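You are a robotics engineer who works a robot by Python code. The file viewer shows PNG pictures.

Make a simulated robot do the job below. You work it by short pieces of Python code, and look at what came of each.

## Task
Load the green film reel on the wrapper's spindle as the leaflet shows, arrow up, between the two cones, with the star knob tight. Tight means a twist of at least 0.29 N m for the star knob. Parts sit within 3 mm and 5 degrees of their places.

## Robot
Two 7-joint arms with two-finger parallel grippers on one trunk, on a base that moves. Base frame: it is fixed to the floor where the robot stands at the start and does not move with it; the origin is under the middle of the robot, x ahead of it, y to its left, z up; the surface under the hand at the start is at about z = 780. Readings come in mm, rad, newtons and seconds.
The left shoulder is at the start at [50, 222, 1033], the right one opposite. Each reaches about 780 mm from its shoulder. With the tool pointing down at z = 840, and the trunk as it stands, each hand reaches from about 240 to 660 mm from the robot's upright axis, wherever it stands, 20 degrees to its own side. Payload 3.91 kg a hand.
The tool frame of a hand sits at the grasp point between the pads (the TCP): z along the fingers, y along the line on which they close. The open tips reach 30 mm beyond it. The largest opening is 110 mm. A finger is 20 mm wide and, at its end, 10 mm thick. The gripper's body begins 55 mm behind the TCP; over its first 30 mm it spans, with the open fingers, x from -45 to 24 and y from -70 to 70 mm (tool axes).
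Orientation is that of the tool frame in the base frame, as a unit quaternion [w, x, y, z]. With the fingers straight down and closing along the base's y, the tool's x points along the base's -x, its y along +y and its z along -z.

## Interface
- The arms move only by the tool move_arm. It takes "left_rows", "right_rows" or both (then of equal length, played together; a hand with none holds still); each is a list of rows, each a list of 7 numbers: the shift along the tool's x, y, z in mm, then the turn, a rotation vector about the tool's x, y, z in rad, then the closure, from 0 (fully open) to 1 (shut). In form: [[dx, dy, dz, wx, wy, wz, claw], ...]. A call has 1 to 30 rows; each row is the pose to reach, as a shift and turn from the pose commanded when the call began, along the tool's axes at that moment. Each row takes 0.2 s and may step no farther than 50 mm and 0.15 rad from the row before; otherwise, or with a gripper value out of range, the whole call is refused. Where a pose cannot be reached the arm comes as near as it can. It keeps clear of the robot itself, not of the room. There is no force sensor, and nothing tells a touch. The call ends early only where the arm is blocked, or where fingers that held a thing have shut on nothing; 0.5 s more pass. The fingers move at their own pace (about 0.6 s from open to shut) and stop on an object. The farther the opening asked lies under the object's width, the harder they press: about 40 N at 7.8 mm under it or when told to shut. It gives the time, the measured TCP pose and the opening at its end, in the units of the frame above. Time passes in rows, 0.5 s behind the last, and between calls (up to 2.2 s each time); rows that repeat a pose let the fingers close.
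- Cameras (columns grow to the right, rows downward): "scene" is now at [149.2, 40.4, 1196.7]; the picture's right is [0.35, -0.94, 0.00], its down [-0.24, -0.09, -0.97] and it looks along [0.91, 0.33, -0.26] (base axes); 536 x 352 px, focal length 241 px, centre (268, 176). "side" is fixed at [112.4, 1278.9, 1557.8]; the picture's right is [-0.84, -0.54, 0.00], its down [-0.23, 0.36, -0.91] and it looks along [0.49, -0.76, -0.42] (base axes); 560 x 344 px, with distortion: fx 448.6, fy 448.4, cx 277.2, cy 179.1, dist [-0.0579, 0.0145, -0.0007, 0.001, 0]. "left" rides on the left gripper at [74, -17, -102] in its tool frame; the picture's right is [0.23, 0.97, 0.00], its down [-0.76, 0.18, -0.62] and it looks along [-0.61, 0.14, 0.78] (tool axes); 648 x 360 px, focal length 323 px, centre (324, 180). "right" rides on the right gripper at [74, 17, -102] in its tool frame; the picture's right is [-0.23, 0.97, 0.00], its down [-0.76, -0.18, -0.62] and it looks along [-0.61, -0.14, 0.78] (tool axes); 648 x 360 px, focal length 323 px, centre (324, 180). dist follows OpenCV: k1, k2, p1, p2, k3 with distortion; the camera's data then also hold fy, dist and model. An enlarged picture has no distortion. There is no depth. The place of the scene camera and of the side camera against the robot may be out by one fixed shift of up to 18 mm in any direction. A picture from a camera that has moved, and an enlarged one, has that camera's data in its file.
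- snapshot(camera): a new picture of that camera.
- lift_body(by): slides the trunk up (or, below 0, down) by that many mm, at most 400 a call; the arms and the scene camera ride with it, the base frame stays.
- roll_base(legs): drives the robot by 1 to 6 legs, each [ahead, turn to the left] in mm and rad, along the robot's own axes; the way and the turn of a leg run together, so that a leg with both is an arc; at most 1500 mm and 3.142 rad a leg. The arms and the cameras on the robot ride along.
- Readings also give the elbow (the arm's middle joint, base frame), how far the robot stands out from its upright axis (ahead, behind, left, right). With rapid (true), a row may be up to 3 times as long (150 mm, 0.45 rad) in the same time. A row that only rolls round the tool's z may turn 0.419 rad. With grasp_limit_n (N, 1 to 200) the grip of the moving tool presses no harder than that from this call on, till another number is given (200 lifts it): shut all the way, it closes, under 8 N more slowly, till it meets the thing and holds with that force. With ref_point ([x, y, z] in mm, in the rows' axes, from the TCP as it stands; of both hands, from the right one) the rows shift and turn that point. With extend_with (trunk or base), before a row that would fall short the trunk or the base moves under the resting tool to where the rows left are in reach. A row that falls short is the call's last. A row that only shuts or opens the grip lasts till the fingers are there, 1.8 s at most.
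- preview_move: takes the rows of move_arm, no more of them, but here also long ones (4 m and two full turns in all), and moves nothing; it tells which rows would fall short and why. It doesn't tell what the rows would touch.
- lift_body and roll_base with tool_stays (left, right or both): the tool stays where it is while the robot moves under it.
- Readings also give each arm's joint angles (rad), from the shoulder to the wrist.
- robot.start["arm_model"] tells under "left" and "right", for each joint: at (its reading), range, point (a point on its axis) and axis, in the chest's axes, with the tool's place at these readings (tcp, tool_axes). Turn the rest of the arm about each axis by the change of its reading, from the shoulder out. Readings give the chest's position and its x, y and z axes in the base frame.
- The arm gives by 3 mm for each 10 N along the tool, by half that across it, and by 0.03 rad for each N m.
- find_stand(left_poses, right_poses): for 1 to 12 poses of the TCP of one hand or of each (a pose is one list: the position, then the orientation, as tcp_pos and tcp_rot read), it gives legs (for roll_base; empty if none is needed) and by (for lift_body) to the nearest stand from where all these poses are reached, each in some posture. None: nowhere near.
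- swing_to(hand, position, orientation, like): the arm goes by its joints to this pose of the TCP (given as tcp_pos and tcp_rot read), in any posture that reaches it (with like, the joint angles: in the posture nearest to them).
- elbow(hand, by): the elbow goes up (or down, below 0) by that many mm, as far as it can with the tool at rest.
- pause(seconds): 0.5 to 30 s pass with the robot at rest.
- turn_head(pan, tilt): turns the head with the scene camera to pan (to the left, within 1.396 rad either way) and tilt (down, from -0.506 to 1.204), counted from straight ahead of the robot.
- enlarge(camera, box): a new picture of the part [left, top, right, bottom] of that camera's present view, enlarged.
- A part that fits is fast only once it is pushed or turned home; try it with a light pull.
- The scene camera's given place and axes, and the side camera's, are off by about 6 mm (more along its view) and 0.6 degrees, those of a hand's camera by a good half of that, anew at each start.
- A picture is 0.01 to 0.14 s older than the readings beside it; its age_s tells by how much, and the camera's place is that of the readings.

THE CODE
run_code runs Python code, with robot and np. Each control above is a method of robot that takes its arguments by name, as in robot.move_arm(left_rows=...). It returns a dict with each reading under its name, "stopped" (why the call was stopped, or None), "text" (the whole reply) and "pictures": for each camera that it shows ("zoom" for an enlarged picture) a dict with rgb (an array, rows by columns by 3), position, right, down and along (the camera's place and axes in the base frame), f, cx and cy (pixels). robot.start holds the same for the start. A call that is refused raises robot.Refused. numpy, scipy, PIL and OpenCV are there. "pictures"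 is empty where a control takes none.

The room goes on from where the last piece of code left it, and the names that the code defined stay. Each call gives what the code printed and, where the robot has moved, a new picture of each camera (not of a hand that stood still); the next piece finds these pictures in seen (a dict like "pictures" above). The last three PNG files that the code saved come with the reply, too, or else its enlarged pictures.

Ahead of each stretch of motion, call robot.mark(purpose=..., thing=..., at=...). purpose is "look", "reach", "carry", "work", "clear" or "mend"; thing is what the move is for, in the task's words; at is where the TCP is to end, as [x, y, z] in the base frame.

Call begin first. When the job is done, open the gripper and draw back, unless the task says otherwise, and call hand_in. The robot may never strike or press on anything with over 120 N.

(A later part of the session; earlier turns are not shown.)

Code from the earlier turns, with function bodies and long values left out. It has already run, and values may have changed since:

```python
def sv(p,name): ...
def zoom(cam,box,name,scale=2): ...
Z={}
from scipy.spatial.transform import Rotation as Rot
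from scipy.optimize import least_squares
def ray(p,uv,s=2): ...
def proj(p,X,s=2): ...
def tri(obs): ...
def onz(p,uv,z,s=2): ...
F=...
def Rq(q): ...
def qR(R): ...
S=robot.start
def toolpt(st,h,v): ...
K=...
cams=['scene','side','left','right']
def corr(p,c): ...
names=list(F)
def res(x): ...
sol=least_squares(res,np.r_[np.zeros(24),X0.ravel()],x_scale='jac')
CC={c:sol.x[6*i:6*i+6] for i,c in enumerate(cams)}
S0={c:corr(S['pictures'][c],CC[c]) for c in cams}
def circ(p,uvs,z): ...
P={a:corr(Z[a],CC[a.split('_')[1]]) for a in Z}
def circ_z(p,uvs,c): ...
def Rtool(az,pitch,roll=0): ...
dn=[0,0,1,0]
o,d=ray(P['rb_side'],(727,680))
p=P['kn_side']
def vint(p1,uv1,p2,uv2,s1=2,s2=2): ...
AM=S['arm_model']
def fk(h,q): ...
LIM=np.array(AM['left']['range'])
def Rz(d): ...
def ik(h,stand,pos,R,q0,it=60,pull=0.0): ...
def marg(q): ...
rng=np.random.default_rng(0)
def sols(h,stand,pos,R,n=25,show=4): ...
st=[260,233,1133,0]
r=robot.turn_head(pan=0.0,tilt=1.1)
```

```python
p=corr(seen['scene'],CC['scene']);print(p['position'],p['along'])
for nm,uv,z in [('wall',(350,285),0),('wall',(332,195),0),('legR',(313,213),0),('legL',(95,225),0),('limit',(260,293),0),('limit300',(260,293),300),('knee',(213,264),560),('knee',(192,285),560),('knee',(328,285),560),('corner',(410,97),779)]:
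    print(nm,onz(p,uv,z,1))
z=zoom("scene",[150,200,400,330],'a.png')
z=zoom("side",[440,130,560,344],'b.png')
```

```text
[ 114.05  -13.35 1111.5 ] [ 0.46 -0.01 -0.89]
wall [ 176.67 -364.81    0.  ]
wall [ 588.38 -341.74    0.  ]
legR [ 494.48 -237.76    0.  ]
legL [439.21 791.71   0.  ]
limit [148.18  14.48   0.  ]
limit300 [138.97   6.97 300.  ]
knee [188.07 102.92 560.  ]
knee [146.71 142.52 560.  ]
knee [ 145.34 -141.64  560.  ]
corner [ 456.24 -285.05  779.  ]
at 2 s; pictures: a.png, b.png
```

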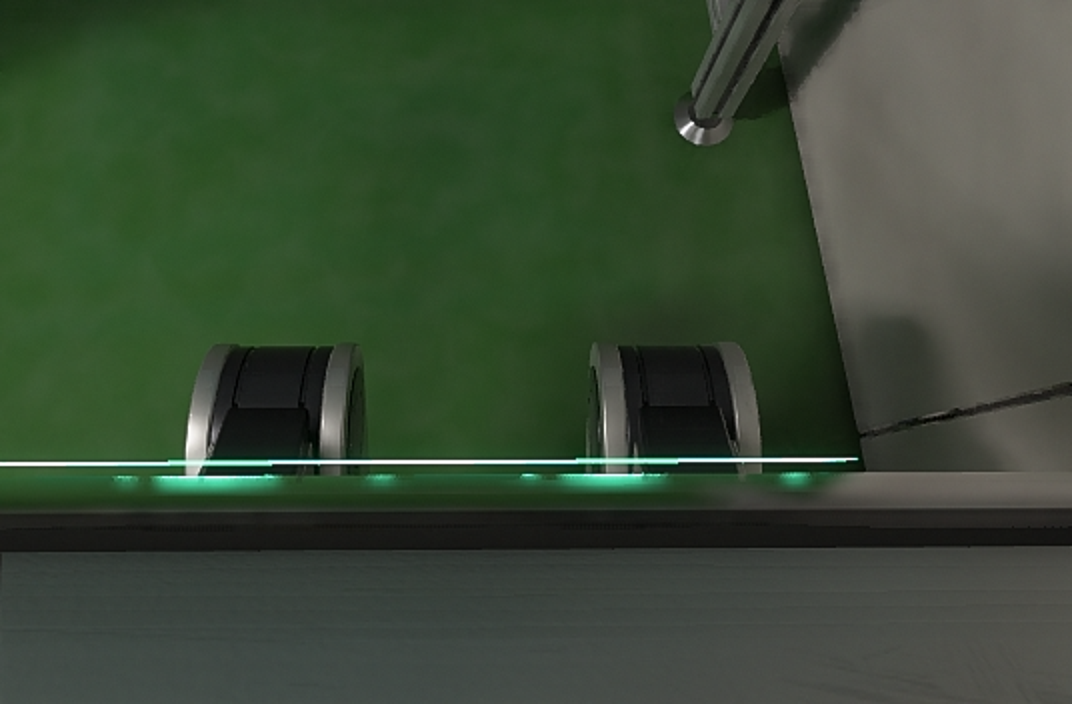

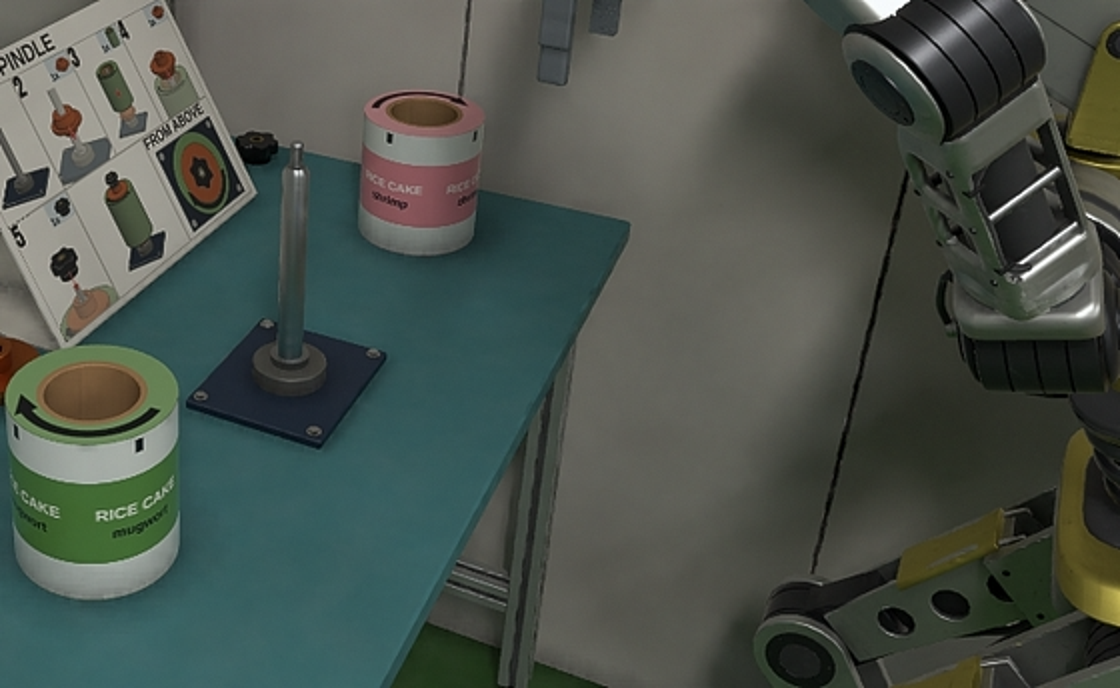

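```python
from scipy.spatial.transform import Slerp
def Rx(d): return Rot.from_euler('x',d,degrees=True).as_matrix()
def Ry(d): return Rot.from_euler('y',d,degrees=True).as_matrix()
def simpath(h,st,q,wps):
    st=np.array(st,float);prev=None
    for nm,pos,R in wps:
        pos=np.array(pos,float);mm=9;me=0
        if prev is None: q,me,el,w=ik(h,st,pos,R,q,pull=0.2);mm=marg(q)
        else:
            sl=Slerp([0,1],Rot.from_matrix([prev[1],R]))
            for t in np.linspace(0.1,1,10):
                q,e,el,w=ik(h,st,prev[0]+(pos-prev[0])*t,sl(t).as_matrix(),q,it=20,pull=0.2);mm=min(mm,marg(q));me=max(me,e)
        print('%-8s'%nm,q,'m %.2f e %.0f'%(mm,me),'el',el.round(),'wr',w.round());prev=(pos,R)
    return q
def back(c,R,d): return np.array(c,float)-R[:,2]*d
st=[220,190,1110,0]
RA=Rtool(-8,60);HO=np.array([700,190,1180.])
RHL=Rx(-90)@Rtool(0,60);RHR=Rx(90)@Rtool(0,25);RS=Rtool(45,25);RB=Rtool(12,38);RB2=Rtool(-45,38)
def wall(c,ang,z): return [c[0]+53*np.cos(np.radians(ang)),c[1]+53*np.sin(np.radians(ang)),z]
simpath('left',st,[1.3,0.59,-1.63,1.39,0.91,-0.88,-2.27],[('preA',back([880,394,816],RA,130),RA),('A',back([880,394,816],RA,20),RA),('lift',[800,370,1000],RA),('ho',back(HO+[0,13,0],RHL,20),RHL),('ret',back(HO,RHL,100),RHL),
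 ('reel',wall([663,522],160,930),Rtool(-110,90)),('up',wall([663,522],160,1205),Rtool(-110,90)),('over',wall([639,233],226,1205),Rtool(-44,90)),('down',wall([639,233],226,990),Rtool(-44,90)),('B',back([946,599,816],RB,20),RB),('Bput',back([639,233,1090],RB2,20),RB2),('Bdn',back([639,233,1005],RB2,20),RB2)])
simpath('right',st,[1.3,0.8,-1.3,2.2,0.8,-0.7,-0.5],[('pre',back(HO,RHR,100),RHR),('ho',back(HO,RHR,15),RHR),('top',back([639,233,1075],RS,15),RS),('bot',back([639,233,836],RS,15),RS),('ret',back([639,233,836],RS,95),RS)])
st2=[287,208,1110,30]
simpath('right',st2,[1.3,0.59,-1.63,1.39,0.91,-0.88,-2.27],[('pre',[921,-204,930],Rtool(0,90)),('k',[921,-204,822],Rtool(0,90)),('sp',[639,233,1100],Rtool(100,90))])
```

```text
preA     [ 1.45  0.75 -1.45  1.52  1.16 -1.19 -2.46] m 0.54 e 0 el [ 500.  601. 1085.] wr [ 721.  416. 1093.]
A        [ 1.29  0.54 -1.46  1.11  1.11 -0.97 -2.61] m 0.39 e 0 el [ 526.  547. 1039.] wr [776. 409. 998.]
lift     [ 1.59  0.7  -1.43  1.58  1.24 -1.34 -2.39] m 0.43 e 0 el [ 509.  590. 1118.] wr [ 706.  383. 1164.]
ho       [ 1.15  0.75 -0.8   2.07  1.25 -0.57 -1.36] m 0.44 e 0 el [ 483.  604. 1029.] wr [ 595.  385. 1180.]
ret      [ 1.06  1.01 -0.7   2.23  1.49 -0.5  -1.46] m 0.29 e 0 el [ 424.  658. 1041.] wr [ 555.  441. 1180.]
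reel     [ 1.05  1.25 -0.92  1.93  1.47 -1.77 -3.  ] m 0.00 e 431 el [ 371.  689. 1066.] wr [ 613.  540. 1120.]
up       [ 2.    0.74 -1.11  0.87  1.91 -2.01 -3.  ] m 0.00 e 631 el [ 477.  601. 1214.] wr [ 688.  599. 1411.]
over     [ 2.1   0.16 -1.3   1.31  2.04 -2.01 -2.58] m 0.00 e 498 el [ 523.  440. 1265.] wr [ 602.  195. 1395.]
down     [ 1.72  0.29 -1.51  1.77  1.74 -1.64 -2.43] m 0.03 e 0 el [ 557.  479. 1156.] wr [ 602.  195. 1180.]
B        [ 1.23  0.64 -1.49  0.73  0.91 -0.47 -2.43] m 0.43 e 0 el [ 508.  573. 1028.] wr [784. 565. 945.]
Bput     [ 1.71  0.86 -1.28  2.28  1.32 -1.11 -2.38] m 0.24 e 0 el [ 476.  625. 1145.] wr [ 522.  350. 1219.]
Bdn      [ 1.57  0.9  -1.46  2.36  1.   -0.97 -2.28] m 0.15 e 0 el [ 470.  633. 1111.] wr [ 522.  350. 1134.]
pre      [ 1.53  0.66 -1.17  2.51  0.32 -1.49 -0.23] m 0.00 e 30 el [ 516. -201. 1108.] wr [ 450.   70. 1183.]
ho       [ 1.44  0.53 -1.16  2.25  0.23 -1.3  -0.35] m 0.00 e 11 el [ 534. -168. 1082.] wr [ 514.  103. 1180.]
top      [ 1.75  0.61 -1.54  2.29  0.74 -0.97 -1.9 ] m 0.21 e 0 el [ 521. -187. 1157.] wr [ 508.  102. 1162.]
bot      [ 1.01  0.59 -1.69  2.08 -0.13 -0.8  -1.83] m 0.20 e 0 el [ 487. -182.  971.] wr [508. 102. 923.]
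ret      [ 0.92  0.82 -1.61  2.38 -0.12 -0.86 -1.93] m 0.13 e 0 el [ 442. -237.  978.] wr [456.  50. 956.]
pre      [ 1.21  1.45 -1.09  0.96  1.47 -1.65 -3.  ] m 0.00 e 38 el [ 633. -187. 1100.] wr [ 921. -204. 1120.]
k        [ 0.8   1.38 -0.95  0.88  1.55 -1.38 -3.  ] m 0.00 e 47 el [ 639. -179. 1067.] wr [ 921. -204. 1012.]
sp       [ 1.78  0.75 -1.12  2.09  2.02 -1.99 -2.89] m 0.00 e 28 el [ 730.  -11. 1165.] wr [ 639.  233. 1290.]
at 2 s; pictures: none, as the robot has not moved
```

```python
def endp(x):
    th,L=x;R=60/th
    return np.array([2*R*np.sin(th)+L*np.cos(th),2*R*(1-np.cos(th))+L*np.sin(th)])-[230,195]
th,L=least_squares(endp,[0.8,180]).x;print(th,L)
robot.mark(purpose="reach",thing="lower cone",at=[612,474,1297])
r=robot.roll_base(legs=[[60,float(th)],[float(L),0],[60,-float(th)]]);print(r['stopped'],r['robot x, y, heading'])
r=robot.lift_body(by=77)
r=robot.turn_head(pan=0.2,tilt=0.5);print(r['text']);ST=r
```

```text
0.8657105873913187 192.00354975147087
None [230.4, 196.8, -0.009]
clock: 10.6
left_tcp_pos: [613.8, 474.0, 1295.2]
left_tcp_rot: [0.002, 0.002, 1.0, -0.001]
left_finger_gap: 109.8
left_joint angles: [-0.328, 2.559, 0.82, 1.211, 2.428, -2.011, 0.431]
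left_elbow: [377.3, 568.0, 1350.1]
right_tcp_pos: [690.1, 131.1, 1253.7]
right_tcp_rot: [0.0, 0.002, 1.0, 0.0]
right_finger_gap: 109.9
right_joint angles: [2.316, 0.106, -1.73, 0.824, -0.951, 2.009, -2.344]
right_elbow: [500.9, -40.1, 1311.7]
trunk travel left (down, up): [-352.0, 130.0]
robot x, y, heading: [230.5, 196.8, -0.009]
stands out: [509.0, 293.0, 446.0, 302.0]
chest position: [230.1, 195.8, 1108.2]
chest axes: [[1.0, -0.005, 0.0], [0.005, 1.0, 0.0], [0.0, 0.0, 1.0]]
head pan, tilt: [0.202, 0.499]
at 11 s; pictures: scene, right, left, side
```

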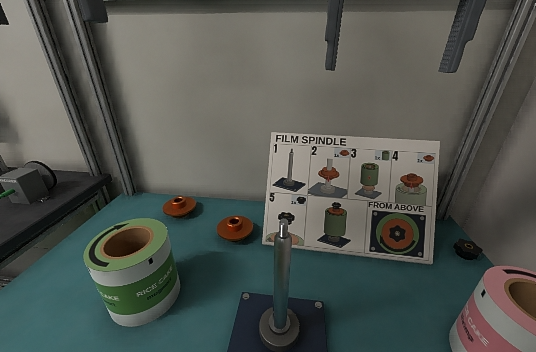

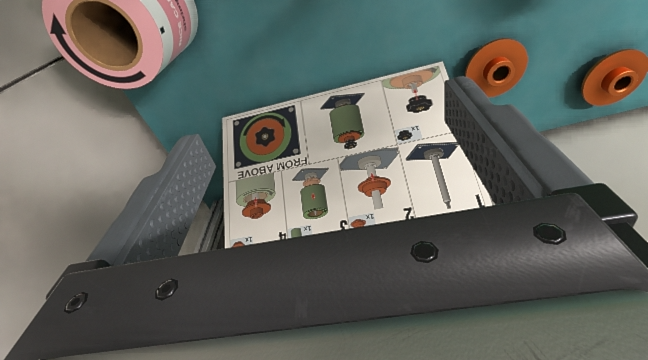

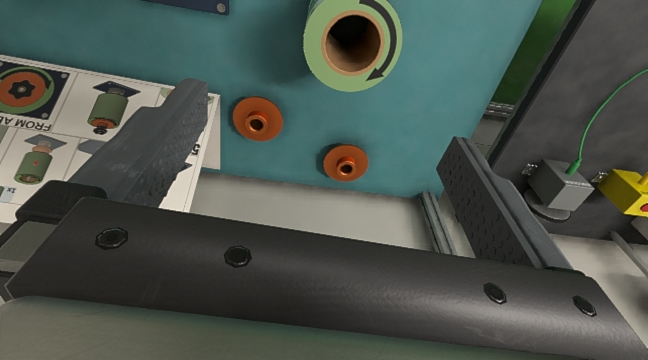

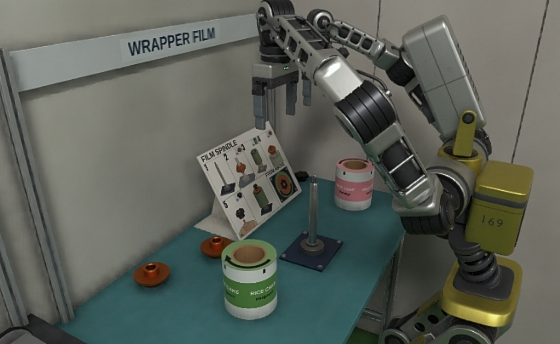

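```python
Z['c2_left']=zoom("left",[200,0,420,190],'a.png')
Z['c2_right']=zoom("right",[430,20,648,130],'b.png')
Z['c2_scene']=zoom("scene",[80,185,340,352],'c.png')
for a in ['c2_left','c2_right','c2_scene']:
    p=corr(Z[a],CC[a.split('_')[1]])
    print(a,{k:proj(p,X).round().tolist() for k,X in zip(names,sol.x[24:].reshape(-1,3)) if k in('FL','FR','tip','coneA','coneB','gtip','gti','gto','m1')})
```

```text
c2_left {'FL': [312.0, 30.0], 'FR': [-38.0, -33.0], 'tip': [-244.0, -72.0], 'coneA': [450.0, 473.0], 'coneB': [791.0, 641.0], 'gtip': [860.0, 306.0], 'gti': [837.0, 8.0], 'gto': [841.0, -19.0], 'm1': [660.0, 38.0]}
c2_right {'FL': [81.0, -365.0], 'FR': [-514.0, -158.0], 'tip': [28.0, -542.0], 'coneA': [434.0, 354.0], 'coneB': [1157.0, 412.0], 'gtip': [1773.0, -589.0], 'gti': [1824.0, -1361.0], 'gto': [1847.0, -1444.0], 'm1': [1273.0, -988.0]}
c2_scene {'FL': [686.0, 473.0], 'FR': [983.0, 508.0], 'tip': [840.0, 167.0], 'coneA': [635.0, 165.0], 'coneB': [405.0, 78.0], 'gtip': [206.0, 176.0], 'gti': [125.0, 341.0], 'gto': [112.0, 357.0], 'm1': [293.0, 332.0]}
at 11 s; pictures: a.png, b.png, c.png
```

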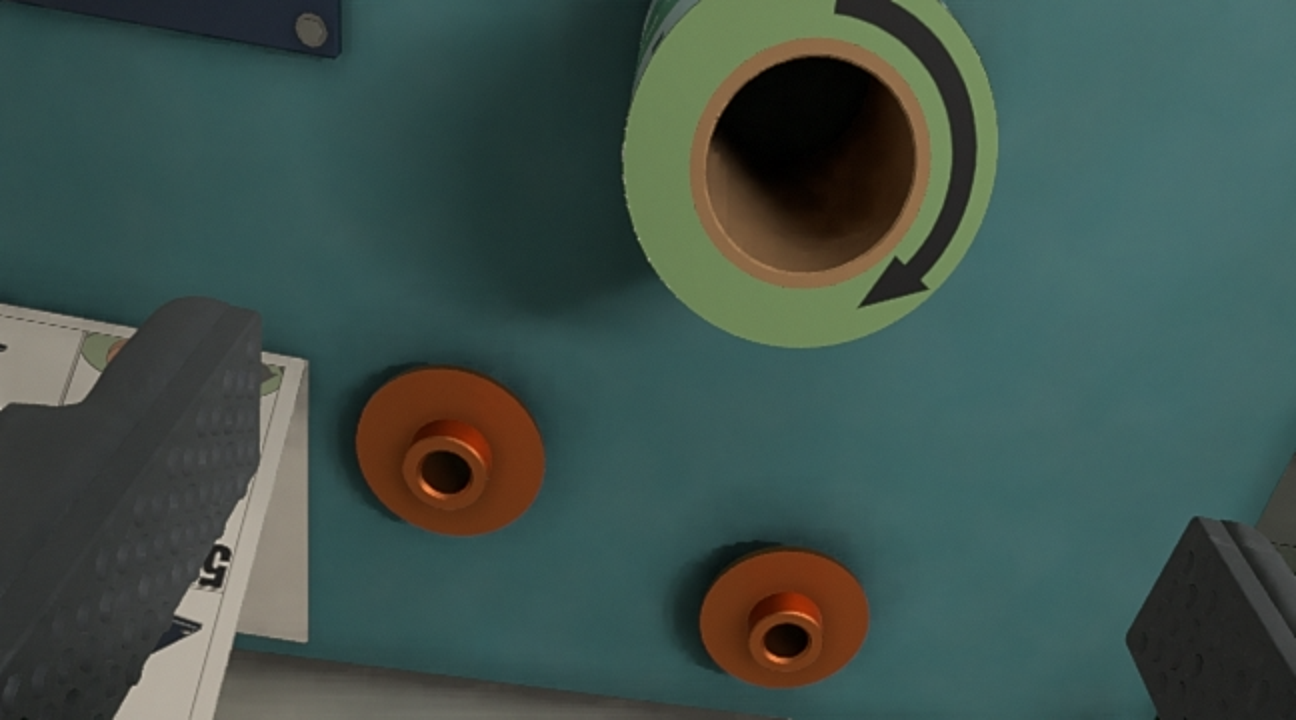

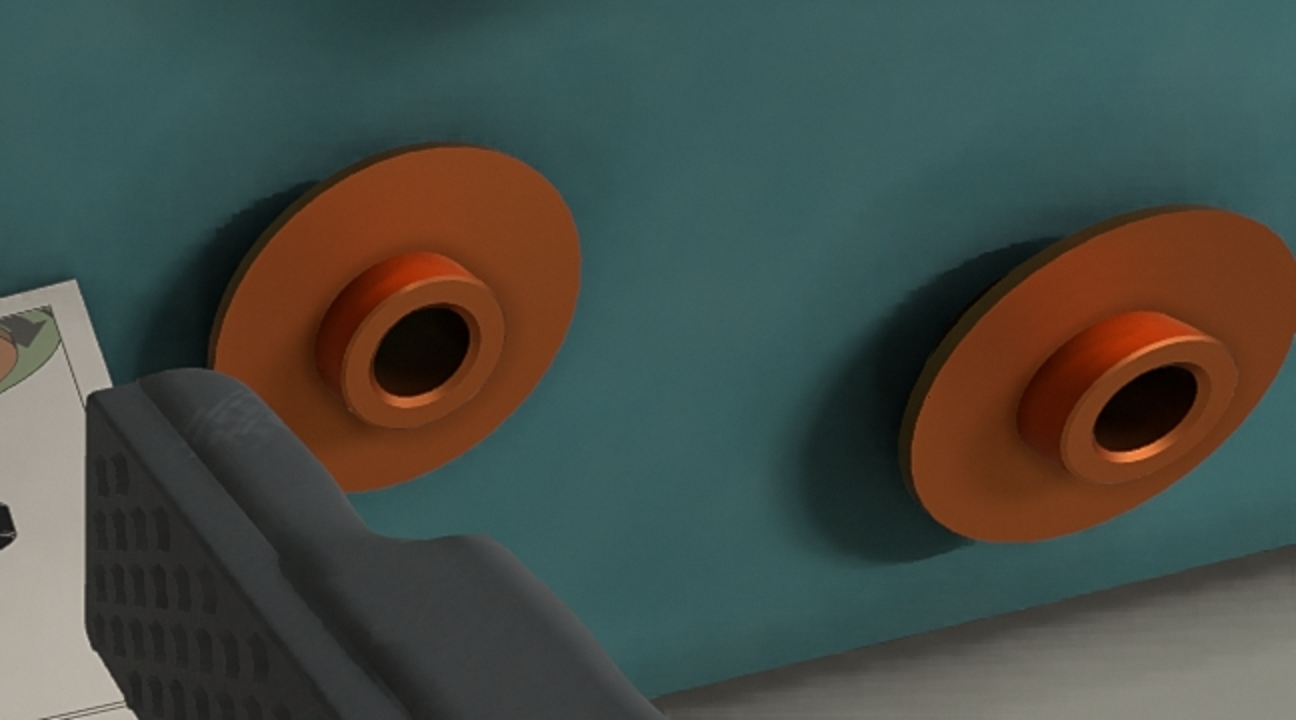

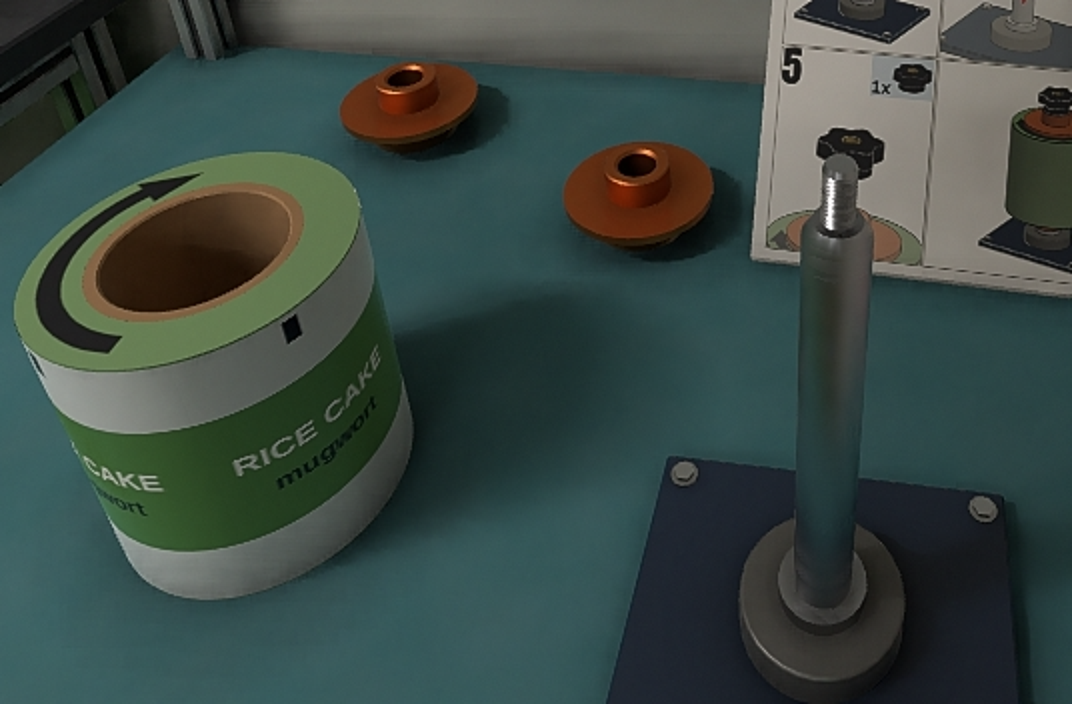

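```python
F['FL']+=[('c2_left',(310,30)),('c2_scene',(684,471))];F['FR']+=[('c2_scene',(984,507))]
F['tip']+=[('c2_scene',(840,164))]
F['coneA']+=[('c2_left',(446,473)),('c2_right',(425,353)),('c2_scene',(637,162))]
F['coneB']+=[('c2_left',(786,641)),('c2_right',(1151,410)),('c2_scene',(405,75))]
F['gtip']+=[('c2_left',(857,308)),('c2_scene',(202,173))];F['gti']+=[('c2_left',(834,12)),('c2_scene',(123,336))]
F['gto']+=[('c2_scene',(111,352))];F['m1']+=[('c2_scene',(292,329))]
GRP={a:(a.split('_')[1],1 if a.startswith('c2') else 0) for a in Z}
def BA(verbose=True):
    global CC,PT,SH,VN
    names=list(F);X0=np.array([tri([(Z[a],uv) for a,uv in F[k]])[0] for k in names])
    used=sorted({a for k in F for a,_ in F[k]}|{a for a,_,_ in K});G=sorted({GRP[a] for a in used if GRP[a][0]!='side'})
    n0=27+6*len(G)
    def res(x):
        C={c:x[6*i:6*i+6] for i,c in enumerate(cams)};sh=x[24:27];N={g:x[27+6*i:33+6*i] for i,g in enumerate(G)}
        P={}
        for a in used:
            c=GRP[a][0];P[a]=corr(Z[a],C[c]+N.get(GRP[a],0))
            if c=='scene': P[a]['position']=P[a]['position']+sh
        X=x[n0:].reshape(-1,3);r=[]
        for k,Xk in zip(names,X):
            for a,uv in F[k]: r+=list((proj(P[a],Xk)-uv)/1.5)
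        for a,uv,Xk in K:
            mmpx=np.linalg.norm(Xk-Z[a]['position'])/Z[a]['f']/2
            r+=list((proj(P[a],Xk)-uv)*mmpx/1.1)
        for c in cams:
            r+=list(C[c][:3]/{'scene':7,'side':12}.get(c,3))+list(C[c][3:]/(0.008 if c in('scene','side') else 0.005))
        r+=list(sh/9)
        for g in G: r+=list(N[g][:3]/0.7)+list(N[g][3:]/0.0015)
        r+=list((X[:4,2]-X[:4,2].mean())/0.3)+list((X[:4,:2].mean(0)-X[4,:2])/0.5)+[(X[5,2]-X[6,2])/0.3]
        return np.array(r)
    s=least_squares(res,np.r_[np.zeros(n0),X0.ravel()],x_scale='jac')
    CC={c:s.x[6*i:6*i+6] for i,c in enumerate(cams)};SH=s.x[24:27]
    PT=dict(zip(names,s.x[n0:].reshape(-1,3)))
    sd=np.sqrt(np.diag(np.linalg.inv(s.jac.T@s.jac)))[n0:].reshape(-1,3)
    for c in cams: print(c,CC[c][:3],np.degrees(CC[c][3:]))
    print('shift',SH,'cost',s.cost,len(s.fun),np.abs(s.fun).max())
    for k,d in zip(names,sd):
        if k[0] not in 'pm': print(k,PT[k],d)
BA()
def cc(p,c):
    q=corr(p,CC[c])
    if c=='scene': q['position']=q['position']+SH
    return q
# commanded poses (tracked), rows from waypoints
CMD={h:(np.array(ST[h+'_tcp_pos'],float),Rq(ST[h+'_tcp_rot'])) for h in('left','right')}
CL={'left':0.0,'right':0.0}
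def gap2c(g): return float(np.clip(1-g/110,0,1))
def plan(h,wps,v=40,w=0.13,n=None,smooth=False):
    """wps: list of (pos,R,claw); gives a list of poses, evenly paced"""
    pts=[(CMD[h][0],CMD[h][1],CL[h])]+[(np.array(p,float),R,c) for p,R,c in wps]
    d=[max(np.linalg.norm(b[0]-a[0])/v,Rot.from_matrix(a[1].T@b[1]).magnitude()/w,1e-3) for a,b in zip(pts,pts[1:])]
    T=np.r_[0,np.cumsum(d)]
    if n is None: n=max(1,int(np.ceil(T[-1])))
    ts=np.linspace(0,T[-1],n+1)
    sl=Slerp(T,Rot.from_matrix([p[1] for p in pts]))
    Pp=np.stack([np.interp(ts,T,[p[0][i] for p in pts]) for i in range(3)],1)
    if smooth and n>2: Pp[1:-1]=0.25*Pp[:-2]+0.5*Pp[1:-1]+0.25*Pp[2:]
    return [(Pp[i],sl(min(t,T[-1])).as_matrix(),float(np.interp(t,T,[p[2] for p in pts]))) for i,t in enumerate(ts)][1:]
def rows(h,poses):
    p0,R0=CMD[h]
    return [[float(x) for x in np.r_[R0.T@(p-p0),Rot.from_matrix(R0.T@R).as_rotvec(),c]] for p,R,c in poses]
def report(r,hs):
    global ST;ST=r
    print('t',r['clock'],'stopped:',r['stopped'],'chest',r['chest position'])
    for h in hs:
        R=Rq(r[h+'_tcp_rot'])
        print(h,r[h+'_tcp_pos'],'err',np.array(r[h+'_tcp_pos'])-CMD[h][0],'rot err deg',np.degrees(Rot.from_matrix(R@CMD[h][1].T).as_rotvec()),'gap',r[h+'_finger_gap'],'q',r[h+'_joint angles'],'el',r[h+'_elbow'])
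def prev(**k): print(robot.preview_move(**{h+'_rows':rows(h,p) for h,p in k.items()})['text'])
def go(opts={},**k):
    r=robot.move_arm(**{h+'_rows':rows(h,p) for h,p in k.items()},**opts)
    for h,p in k.items(): CMD[h]=(p[-1][0],p[-1][1]);CL[h]=p[-1][2]
    report(r,list(k))
    if r['stopped']: print(r['text'])
    return r
RA=Rtool(-5,60)
cA=PT['coneA']
preA=back(cA+[0,0,-10],RA,110)
pl=plan('left',[(preA,RA,gap2c(75))]);print(len(pl))
prev(left=pl)
st=np.r_[ST['chest position'],-0.3]
qA,e,el,w=ik('left',st,preA,RA,[1.45,0.75,-1.45,1.52,1.16,-1.19,-2.46],pull=0.2);print(qA,e,el)
def jline(h,q1):
    q0=np.array(ST[h+'_joint angles']);st=np.array(ST['chest position']);Rb=np.array(ST['chest axes']).T
    for t in np.linspace(0,1,9):
        p,R,pts,_=fk(h,q0+(q1-q0)*t);print(round(t,2),(Rb@p+st).round(),Rb@R[:,2],'el',(Rb@pts[3]+st).round())
jline('left',qA)
```

```text
scene [5.79 0.12 4.03] [0.66 0.38 0.04]
side [  4.95 -10.44   7.49] [0.06 0.37 0.21]
left [-4.34  0.67  2.2 ] [-0.04  0.18 -0.06]
right [0.49 0.53 1.94] [-0.12  0.3   0.25]
shift [-0.96 -7.94  0.65] cost 21.715085121757497 226 1.5697233562014115
FL [692.84 309.97 791.76] [1.27 0.89 1.41]
FR [702.14 162.26 791.82] [1.29 0.75 1.41]
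NL [575.6  302.55 791.82] [1.01 0.8  1.38]
NR [584.68 154.53 791.86] [1.01 0.63 1.38]
tip [ 639.09  232.34 1039.59] [1.01 0.64 0.79]
coneA [880.09 393.95 827.25] [1.72 1.15 1.75]
coneB [946.19 597.44 827.27] [2.08 1.68 1.77]
gtip [709.73 554.24 929.41] [1.33 1.27 1.27]
gti [612.59 515.21 929.49] [1.08 1.09 1.11]
gto [604.59 514.05 929.58] [1.11 1.14 1.12]
24
left hand would fall short: row 20, 21, 22, 23, 24 (row 20: joint 2, 7 at its end (1 is at the shoulder); short by 18.0 mm and 0.122 rad; another posture of the arm reaches the last pose; with extend_with the robot looks for a place from which the rows are in reach)
[ 1.43  0.73 -1.46  1.53  1.11 -1.19 -2.36] 0.0004759489711695674 [ 515.56  599.68 1077.09]
0.0 [ 614.  473. 1294.] [ 0. -0. -1.] el [ 378.  569. 1347.]
0.12 [ 599.  608. 1278.] [ 0.16 -0.02 -0.99] el [ 322.  626. 1317.]
0.25 [ 578.  715. 1216.] [ 0.23 -0.04 -0.97] el [ 285.  672. 1264.]
0.38 [ 575.  773. 1119.] [ 0.25 -0.08 -0.97] el [ 273.  702. 1198.]
0.5 [ 604.  772. 1016.] [ 0.24 -0.13 -0.96] el [ 291.  715. 1131.]
0.62 [661. 720. 935.] [ 0.23 -0.15 -0.96] el [ 335.  710. 1078.]
0.75 [729. 628. 892.] [ 0.25 -0.14 -0.96] el [ 395.  687. 1049.]
0.88 [788. 515. 889.] [ 0.34 -0.09 -0.93] el [ 460.  649. 1049.]
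1.0 [825. 399. 913.] [ 0.5  -0.04 -0.87] el [ 515.  600. 1077.]
at 11 s; pictures: scene, side
```

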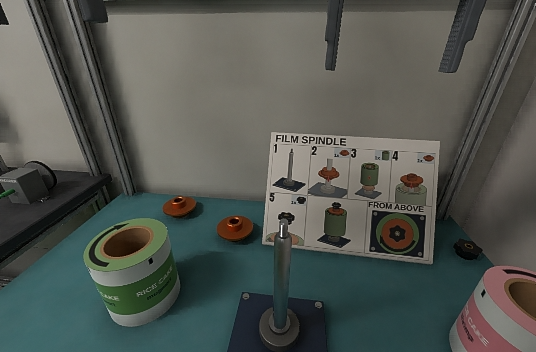

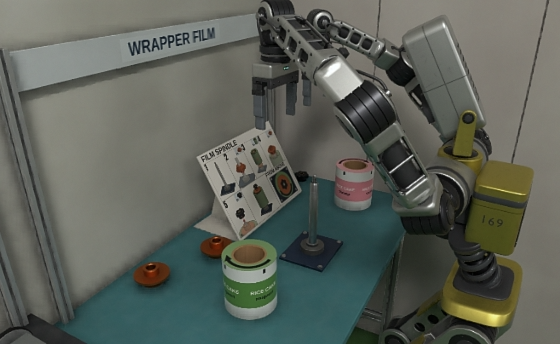

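```python
for tgt in([740,430,1100],[700,470,1120]):
    q1,e,el,w=ik('left',st,tgt,RA,[1.45,0.75,-1.45,1.52,1.16,-1.19,-2.46],pull=0.2);print(q1,e,el)
    jline('left',q1)
HO=np.array([715,205,1170.])
RHR=Rx(90)@Rtool(0,25);RHL=Rx(-90)@Rtool(0,60)
for ya in(0,15):
    R_=Rz(ya)@RHR
    o=sols('right',st,back(HO,R_,95),R_,n=30,show=6)
q2,e,el,w=ik('right',st,back(HO,R_,95),R_,[1.53,0.66,-1.17,2.4,0.32,-1.49,-0.23],pull=0.1);print(q2,e)
jline('right',q2)
pr=plan('right',[(back(HO,R_,95),R_,0)]);print(len(pr));prev(right=pr)
```

```text
[ 1.81  0.92 -1.36  1.79  1.43 -1.56 -2.36] 0.00029025469858029343 [ 470.62  642.53 1158.98]
0.0 [ 614.  473. 1294.] [ 0. -0. -1.] el [ 378.  569. 1347.]
0.12 [ 580.  589. 1293.] [ 0.14 -0.01 -0.99] el [ 312.  621. 1324.]
0.25 [ 548.  677. 1251.] [ 0.22 -0.06 -0.97] el [ 267.  664. 1276.]
0.38 [ 542.  723. 1183.] [ 0.26 -0.14 -0.95] el [ 251.  695. 1214.]
0.5 [ 569.  722. 1113.] [ 0.28 -0.21 -0.94] el [ 266.  712. 1155.]
0.62 [ 620.  679. 1066.] [ 0.28 -0.25 -0.93] el [ 309.  715. 1112.]
0.75 [ 676.  605. 1053.] [ 0.3  -0.24 -0.92] el [ 367.  703. 1097.]
0.88 [ 719.  516. 1069.] [ 0.37 -0.16 -0.92] el [ 426.  678. 1114.]
1.0 [ 740.  430. 1100.] [ 0.5  -0.04 -0.87] el [ 471.  643. 1159.]
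[ 1.83  1.08 -1.27  1.9   1.5  -1.64 -2.41] 0.00027096916674882593 [ 433.28  670.18 1154.32]
0.0 [ 614.  473. 1294.] [ 0. -0. -1.] el [ 378.  569. 1347.]
0.12 [ 577.  580. 1296.] [ 0.13  0.   -0.99] el [ 312.  617. 1328.]
0.25 [ 542.  662. 1263.] [ 0.21 -0.03 -0.98] el [ 264.  657. 1285.]
0.38 [ 529.  709. 1204.] [ 0.26 -0.1  -0.96] el [ 242.  688. 1229.]
0.5 [ 547.  715. 1142.] [ 0.28 -0.17 -0.95] el [ 250.  708. 1172.]
0.62 [ 589.  683. 1098.] [ 0.29 -0.21 -0.93] el [ 284.  715. 1128.]
0.75 [ 638.  623. 1082.] [ 0.32 -0.21 -0.92] el [ 335.  711. 1109.]
0.88 [ 678.  547. 1093.] [ 0.38 -0.15 -0.91] el [ 389.  696. 1118.]
1.0 [ 700.  470. 1120.] [ 0.5  -0.04 -0.87] el [ 433.  670. 1154.]
    none
    [ 1.37  0.91 -1.07  2.47  0.45 -0.9  -0.4 ] m 0.05 elbow [ 473. -251. 1078.]
    [-0.59  2.35  0.82  2.47 -0.07 -0.73  0.68] m 0.05 elbow [ 411. -230. 1282.]
    [ 0.79  0.37 -0.41  2.47 -2.57  1.27  2.03] m 0.05 elbow [ 490. -128.  923.]
[ 1.34  0.89 -1.03  2.47  0.46 -0.91 -0.43] 0.00025938420792900006
0.0 [ 691.  131. 1251.] [ 0.  0. -1.] el [ 500.  -40. 1308.]
0.12 [ 691.  200. 1213.] [-0.05  0.38 -0.92] el [ 520.  -69. 1279.]
0.25 [ 669.  256. 1211.] [-0.15  0.71 -0.69] el [ 533.  -98. 1248.]
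0.38 [ 646.  285. 1236.] [-0.18  0.92 -0.35] el [ 540. -126. 1214.]
0.5 [ 637.  285. 1267.] [-0.1   0.99  0.  ] el [ 539. -153. 1180.]
0.62 [ 642.  262. 1284.] [0.09 0.97 0.24] el [ 532. -180. 1148.]
0.75 [ 653.  227. 1274.] [0.34 0.88 0.32] el [ 518. -205. 1118.]
0.88 [ 657.  187. 1234.] [0.59 0.77 0.23] el [ 499. -228. 1093.]
1.0 [ 642.  144. 1170.] [ 0.77  0.64 -0.  ] el [ 475. -249. 1072.]
20
right hand would fall short: row 20 (row 20: joint 4, 5, 7 at its end (1 is at the shoulder); short by 2.0 mm and 0.07 rad; another posture of the arm reaches the last pose; with extend_with the robot looks for a place from which the rows are in reach)
at 11 s; pictures: scene, side
```

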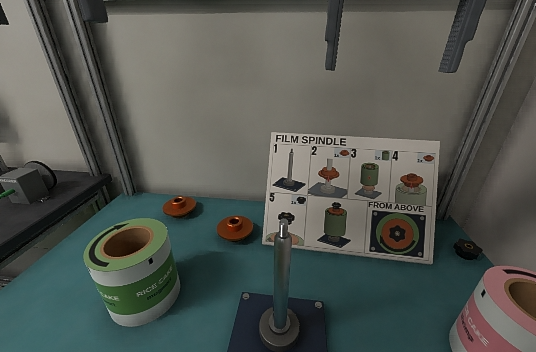

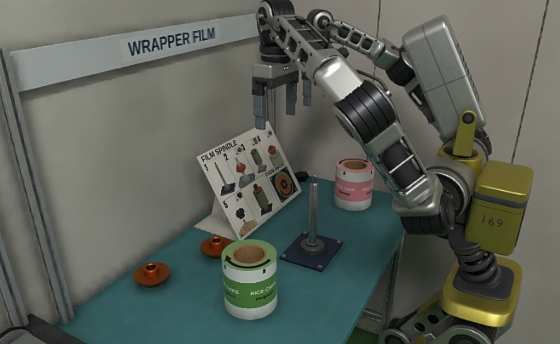

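```python
def dev(h,q1):
    q0=np.array(ST[h+'_joint angles'])
    Q=np.array([fk(h,q0+(q1-q0)*t)[0] for t in np.linspace(0,1,15)])
    a,b=Q[0],Q[-1];t=np.clip((Q-a)@(b-a)/((b-a)@(b-a)),0,1)
    return np.linalg.norm(Q-a-np.outer(t,b-a),axis=1).max(),min(a[2],b[2])-Q[:,2].min()
for tgt in([740,430,1100],[700,470,1120],[720,420,1160],[690,520,1120],[680,440,1150],[720,540,1100]):
    for q0 in([1.45,0.75,-1.45,1.52,1.16,-1.19,-2.46],[1.1,0.75,-0.7,1.8,1.6,-1.4,-2.0],[0.7,0.75,-0.3,1.8,2,-1.4,-2.0]):
        q1,e,el,w=ik('left',st,tgt,RA,q0);print(tgt,q1,round(e),el.round(),np.round(dev('left',q1)))
```

```text
[740, 430, 1100] [ 1.76  0.92 -1.29  1.79  1.41 -1.6  -2.37] 0 [ 474.  641. 1151.] [301.  47.]
[740, 430, 1100] [ 1.49  0.83 -0.91  1.79  1.24 -1.79 -2.42] 0 [ 496.  625. 1103.] [302.  52.]
[740, 430, 1100] [ 1.42  0.79 -0.82  1.79  1.19 -1.85 -2.44] 0 [ 502.  617. 1089.] [303.  55.]
[700, 470, 1120] [ 1.81  1.08 -1.25  1.9   1.49 -1.65 -2.42] 0 [ 435.  670. 1152.] [274.  37.]
[700, 470, 1120] [ 1.48  0.97 -0.81  1.9   1.35 -1.86 -2.45] 0 [ 463.  654. 1105.] [269.  41.]
[700, 470, 1120] [ 1.41  0.93 -0.71  1.9   1.3  -1.92 -2.46] 0 [ 471.  647. 1092.] [270.  43.]
[720, 420, 1160] [ 1.88  0.86 -1.24  1.75  1.49 -1.73 -2.35] 0 [ 479.  630. 1179.] [294.  70.]
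[720, 420, 1160] [ 1.64  0.77 -0.89  1.75  1.32 -1.93 -2.39] 0 [ 506.  612. 1136.] [298.  77.]
[720, 420, 1160] [ 1.59  0.73 -0.81  1.75  1.28 -1.98 -2.4 ] 0 [ 513.  605. 1126.] [300.  80.]
[690, 520, 1120] [ 1.8   1.21 -1.23  1.88  1.53 -1.64 -2.55] 0 [ 401.  689. 1143.] [255.  29.]
[690, 520, 1120] [ 1.41  1.1  -0.73  1.88  1.39 -1.83 -2.58] 0 [ 430.  676. 1100.] [241.  27.]
[690, 520, 1120] [ 1.33  1.05 -0.6   1.88  1.33 -1.9  -2.59] 0 [ 440.  669. 1086.] [240.  29.]
[680, 440, 1150] [ 1.88  1.   -1.21  1.92  1.55 -1.75 -2.31] 0 [ 449.  657. 1168.] [274.  49.]
[680, 440, 1150] [ 1.58  0.89 -0.82  1.92  1.4  -1.95 -2.33] 0 [ 481.  639. 1124.] [273.  55.]
[680, 440, 1150] [ 1.53  0.85 -0.74  1.92  1.36 -2.01 -2.34] 0 [ 489.  632. 1114.] [274.  57.]
[720, 540, 1100] [ 1.75  1.2  -1.27  1.78  1.48 -1.56 -2.65] 0 [ 406.  687. 1137.] [263.  28.]
[720, 540, 1100] [ 1.36  1.09 -0.75  1.78  1.33 -1.75 -2.68] 0 [ 432.  675. 1092.] [250.  24.]
[720, 540, 1100] [ 1.26  1.03 -0.6   1.78  1.26 -1.83 -2.7 ] 0 [ 442.  667. 1075.] [249.  25.]
at 11 s; pictures: none, as the robot has not moved
```

```python
from scipy.optimize import minimize
q0=np.array(ST['left_joint angles']);ch=np.array(ST['chest position'])
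def cost(q):
    Q=np.array([fk('left',q0+(q-q0)*t)[0] for t in np.linspace(0,1,9)])+ch
    L=np.linalg.norm(np.diff(Q,axis=0),axis=1).sum()+np.linalg.norm(Q[-1]-[770,400,1010])
    a,b=Q[0],Q[-1];t=np.clip((Q-a)@(b-a)/((b-a)@(b-a)),0,1);d=np.linalg.norm(Q-a-np.outer(t,b-a),axis=1).max()
    R=fk('left',q)[1]
    return L+5*max(0,d-170)+5*max(0,1090-Q[:,2].min())+5*max(0,b[2]-Q[:,2].min()-30)+150*Rot.from_matrix(R@RA.T).magnitude()**2
s=minimize(cost,[1.4,1.2,-0.8,2.1,1.5,-1.7,-2.3],method='Powell',bounds=[(1.2,2.3),(0.3,1.25),(-2,0),(1,2.35),(0.5,2.5),(-1.9,-0.5),(-2.6,0)],options={'maxfev':3000})
qs=s.x;print(qs,s.fun,dev('left',qs));jline('left',qs)
```

```text
[ 1.2   1.25 -0.14  2.35  1.81 -1.9  -2.23] 666.583317284268 (np.float64(149.1101293508019), np.float64(2.564463407243892))
0.0 [ 614.  473. 1294.] [ 0. -0. -1.] el [ 378.  569. 1347.]
0.12 [ 577.  534. 1292.] [ 0.08  0.   -1.  ] el [ 328.  610. 1331.]
0.25 [ 546.  579. 1274.] [ 0.14 -0.01 -0.99] el [ 289.  646. 1300.]
0.38 [ 524.  606. 1244.] [ 0.2  -0.04 -0.98] el [ 264.  675. 1258.]
0.5 [ 516.  612. 1211.] [ 0.25 -0.08 -0.96] el [ 256.  697. 1210.]
0.62 [ 519.  599. 1181.] [ 0.32 -0.12 -0.94] el [ 266.  710. 1164.]
0.75 [ 529.  568. 1162.] [ 0.4  -0.15 -0.91] el [ 293.  715. 1125.]
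0.88 [ 539.  524. 1155.] [ 0.49 -0.18 -0.85] el [ 333.  711. 1100.]
1.0 [ 542.  471. 1157.] [ 0.59 -0.21 -0.78] el [ 380.  699. 1092.]
at 11 s; pictures: none, as the robot has not moved
```

```python
qn=np.array([1.76,0.92,-1.29,1.79,1.41,-1.6,-2.37])
q1=qs+0.2*(qn-qs);print(q1,dev('left',q1))
Rb=np.array(ST['chest axes']).T
p,R,_,_=fk('left',q1);p=Rb@p+ch;R=Rot.from_matrix(Rb@R).as_matrix()
robot.mark(purpose="reach",thing="lower cone",at=[870,395,834])
r=robot.swing_to(hand='left',position=[float(x) for x in p],orientation=qR(R),like=[float(x) for x in q1])
CMD['left']=(p,R);report(r,['left'])
pl=plan('left',[(back(cA+[0,0,-10],RA,200),RA,gap2c(85)),(preA,RA,gap2c(75))],smooth=True);print(len(pl));prev(left=pl)
```

```text
[ 1.31  1.18 -0.37  2.23  1.73 -1.84 -2.26] (np.float64(183.78856990086578), np.float64(10.938034087338096))
t 14.5 stopped: None chest [230.1, 195.8, 1108.7]
left [584.3, 457.4, 1154.9] err [ 2.67 -1.24 -0.53] rot err deg [ 0.03 -0.23 -0.13] gap 109.8 q [0.302, 1.995, 0.316, 2.239, 2.087, -1.141, -2.498] el [262.4, 683.7, 1236.5]
9
every row is in reach
at 15 s; pictures: scene, left, side
```

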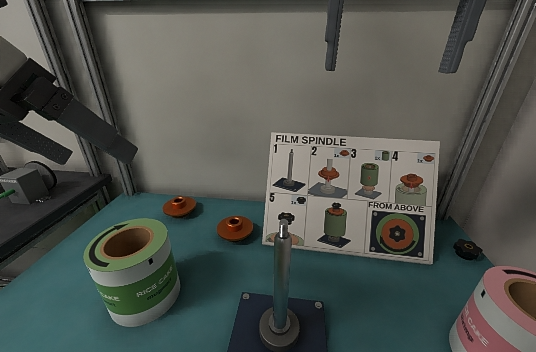

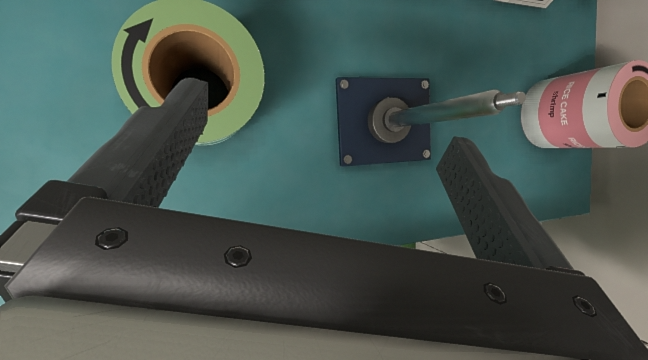

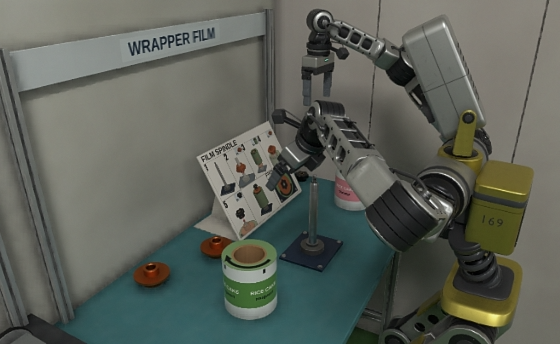

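```python
Z['s3_left']=zoom("left",[320,60,540,180],'a.png');GRP['s3_left']=('left',2)
p=cc(Z['s3_left'],'left');print({k:proj(p,PT[k]).round().tolist() for k in('FL','FR','NL','NR','tip')})
gA=back(cA+[0,0,-10],RA,20)
prev(left=[(back(cA+[0,0,-10],RA,200),RA,.3),(preA,RA,.3),(gA,RA,.3),(np.array([800,370,1000.]),RA,.3),(back(HO+[0,13,0],RHL,20),RHL,.3)])
q=np.array(ST['left_joint angles']);_,_,pts,_=fk('left',q)
sw=pts[5]-pts[1];se=pts[3]-pts[1]
ang=lambda a,b:np.degrees(np.arccos(np.dot(a,b)/np.linalg.norm(a)/np.linalg.norm(b)))
print(sw,ang(sw,se),ang(sw,[0,1,0]))
```

```text
{'FL': [138.0, 150.0], 'FR': [614.0, 151.0], 'NL': [160.0, 592.0], 'NR': [624.0, 558.0], 'tip': [1175.0, 224.0]}
left hand would fall short: row 3, 4 (row 3: joint 1, 2 at its end (1 is at the shoulder); short by 92.0 mm and 0.0 rad; another posture of the arm reaches the last pose; with extend_with the robot looks for a place from which the rows are in reach)
[196.26  89.85 195.96] 58.59618429119389 72.0495905602793
at 15 s; pictures: scene, side, a.png
```

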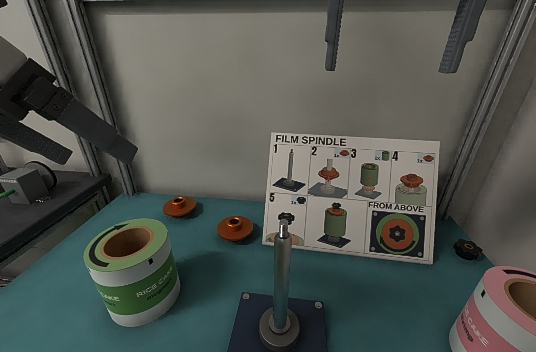

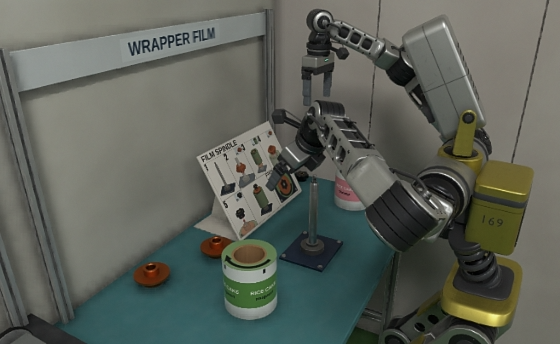

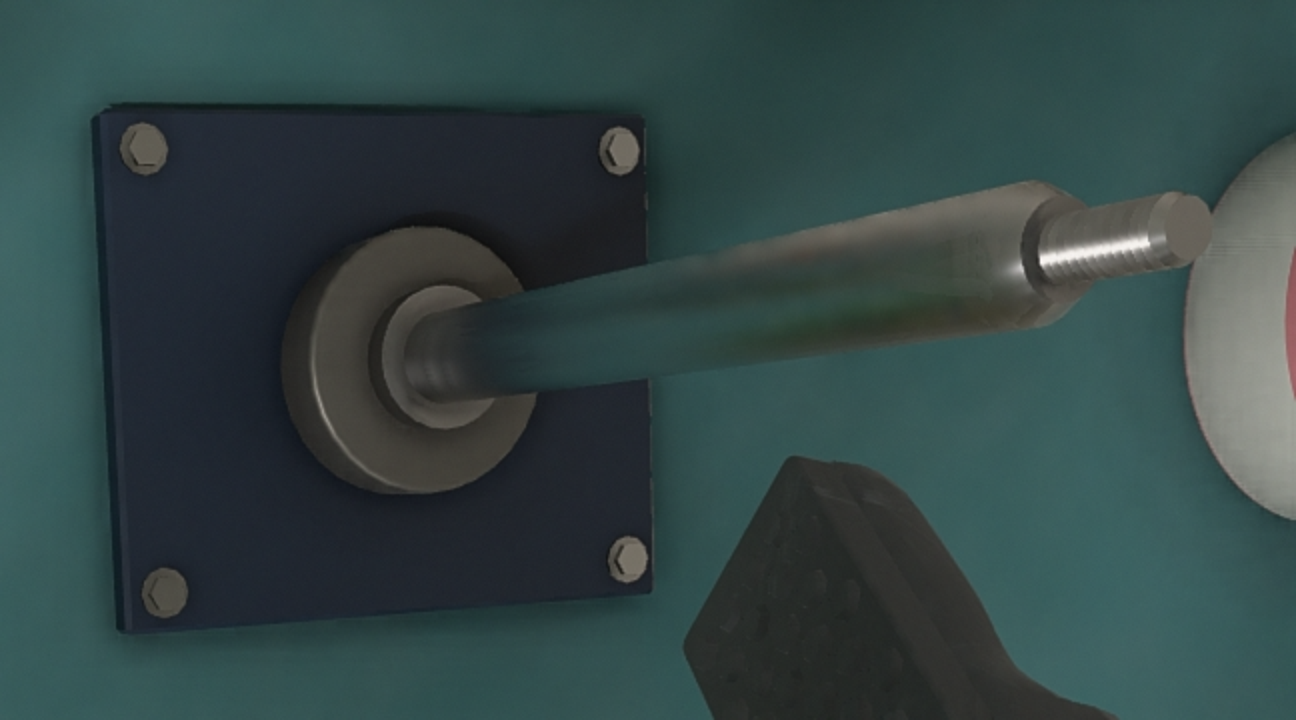

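```python
F['FL']+=[('s3_left',(147,148))];F['FR']+=[('s3_left',(623,150))];F['NL']+=[('s3_left',(168,594))];F['NR']+=[('s3_left',(632,559))];F['tip']+=[('s3_left',(1189,227))]
BA()
cA=PT['coneA']
for d in(240,200,160):
    tgt=back(cA+[0,0,-10],RA,d)
    q1,e,el,w=ik('left',st,tgt,RA,[1.45,0.75,-1.45,1.52,1.16,-1.19,-2.46],pull=0.2);print(tgt,q1,e,el,dev('left',q1))
    jline('left',q1)
```

```text
scene [6.11 0.75 4.04] [0.73 0.41 0.02]
side [  5.38 -10.17   9.67] [0.1  0.38 0.26]
left [-4.42  0.14  2.5 ] [-0.1   0.1  -0.08]
right [0.4  0.51 1.77] [-0.14  0.29  0.26]
shift [-0.93 -7.55  1.02] cost 23.319771486905083 242 1.6092043800549745
FL [692.87 309.4  792.74] [0.74 0.56 1.09]
FR [702.07 161.89 792.81] [0.81 0.59 1.09]
NL [575.33 302.09 792.84] [0.63 0.53 1.06]
NR [584.56 154.34 792.82] [0.68 0.51 1.05]
tip [ 638.8   231.97 1040.11] [0.64 0.49 0.66]
coneA [879.54 393.24 828.45] [1.17 0.8  1.45]
coneB [945.58 596.3  828.46] [1.44 1.12 1.48]
gtip [709.48 553.31 930.16] [0.91 0.81 1.1 ]
gti [612.53 514.42 930.12] [0.72 0.69 0.97]
gto [604.51 513.24 930.21] [0.77 0.75 0.98]
[ 760.    403.7  1026.29] [ 1.67  0.87 -1.42  1.81  1.29 -1.43 -2.28] 0.0002577988094104798 [ 487.8   631.71 1131.  ] (np.float64(89.80253310524243), np.float64(1.7819999600601477))
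0.0 [ 583.  458. 1154.] [ 0.55 -0.26 -0.79] el [ 263.  687. 1237.]
0.12 [ 600.  499. 1145.] [ 0.59 -0.28 -0.76] el [ 262.  703. 1194.]
0.25 [ 619.  523. 1124.] [ 0.6  -0.3  -0.74] el [ 274.  713. 1153.]
0.38 [ 642.  529. 1098.] [ 0.58 -0.33 -0.74] el [ 300.  715. 1119.]
0.5 [ 668.  516. 1071.] [ 0.55 -0.35 -0.76] el [ 335.  711. 1095.]
0.62 [ 694.  491. 1050.] [ 0.51 -0.34 -0.79] el [ 375.  700. 1083.]
0.75 [ 718.  459. 1034.] [ 0.48 -0.29 -0.83] el [ 417.  682. 1086.]
0.88 [ 740.  428. 1026.] [ 0.47 -0.19 -0.86] el [ 456.  659. 1103.]
1.0 [ 760.  404. 1027.] [ 0.5  -0.04 -0.87] el [ 488.  632. 1131.]
[779.92 401.95 991.65] [ 1.59  0.84 -1.44  1.75  1.22 -1.36 -2.3 ] 0.00029764590531807693 [ 496.14  624.49 1114.83] (np.float64(96.18464863169692), np.float64(0.0))
0.0 [ 583.  458. 1154.] [ 0.55 -0.26 -0.79] el [ 263.  687. 1237.]
0.12 [ 604.  501. 1144.] [ 0.59 -0.28 -0.76] el [ 263.  703. 1193.]
0.25 [ 626.  527. 1120.] [ 0.6  -0.3  -0.74] el [ 277.  713. 1151.]
0.38 [ 652.  534. 1089.] [ 0.59 -0.33 -0.74] el [ 303.  715. 1115.]
0.5 [ 681.  522. 1058.] [ 0.56 -0.35 -0.76] el [ 338.  710. 1090.]
0.62 [ 709.  496. 1030.] [ 0.51 -0.34 -0.79] el [ 379.  698. 1076.]
0.75 [ 735.  462. 1008.] [ 0.48 -0.29 -0.83] el [ 422.  679. 1076.]
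0.88 [758. 428. 995.] [ 0.47 -0.19 -0.86] el [ 462.  654. 1090.]
1.0 [780. 402. 992.] [ 0.5  -0.04 -0.87] el [ 496.  625. 1115.]
[799.85 400.21 957.01] [ 1.52  0.79 -1.45  1.66  1.16 -1.28 -2.32] 0.00035645277081950495 [ 504.73  615.05 1098.45] (np.float64(103.71699812874212), np.float64(0.0))
0.0 [ 583.  458. 1154.] [ 0.55 -0.26 -0.79] el [ 263.  687. 1237.]
0.12 [ 608.  503. 1143.] [ 0.6  -0.28 -0.75] el [ 264.  704. 1192.]
0.25 [ 634.  532. 1117.] [ 0.61 -0.3  -0.73] el [ 279.  713. 1148.]
0.38 [ 663.  541. 1081.] [ 0.6  -0.33 -0.73] el [ 306.  715. 1111.]
0.5 [ 694.  529. 1044.] [ 0.56 -0.34 -0.75] el [ 343.  709. 1084.]
0.62 [ 724.  501. 1010.] [ 0.52 -0.33 -0.79] el [ 384.  695. 1068.]
0.75 [752. 465. 982.] [ 0.48 -0.29 -0.83] el [ 428.  674. 1066.]
0.88 [776. 429. 964.] [ 0.47 -0.19 -0.86] el [ 469.  647. 1076.]
1.0 [800. 400. 958.] [ 0.5  -0.04 -0.87] el [ 505.  615. 1099.]
at 15 s; pictures: none, as the robot has not moved
```

```python
tgt=back(cA+[0,0,-10],RA,200)
r=robot.swing_to(hand='left',position=[float(x) for x in tgt],orientation=qR(RA),like=[1.59,0.84,-1.44,1.75,1.22,-1.36,-2.3])
CMD['left']=(tgt,RA);report(r,['left'])
preA=back(cA+[0,0,-10],RA,85)
if r['left_joint angles'][1]<1.4 and not r['stopped']:
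    go(left=plan('left',[(preA,RA,gap2c(70))],v=35))
```

```text
t 18.1 stopped: None chest [230.3, 196.1, 1110.6]
left [780.2, 402.4, 990.8] err [ 0.28  0.45 -0.85] rot err deg [0.11 0.06 0.16] gap 109.8 q [1.6, 0.834, -1.463, 1.744, 1.223, -1.344, -2.288] el [494.8, 623.3, 1120.3]
t 19.3 stopped: None chest [230.2, 196.2, 1110.6]
left [836.8, 395.9, 892.7] err [-0.4  -1.04  0.64] rot err deg [0.12 0.17 0.16] gap 69.8 q [1.422, 0.682, -1.52, 1.44, 1.108, -1.122, -2.372] el [523.1, 591.2, 1077.5]
at 19 s; pictures: scene, left, side
```

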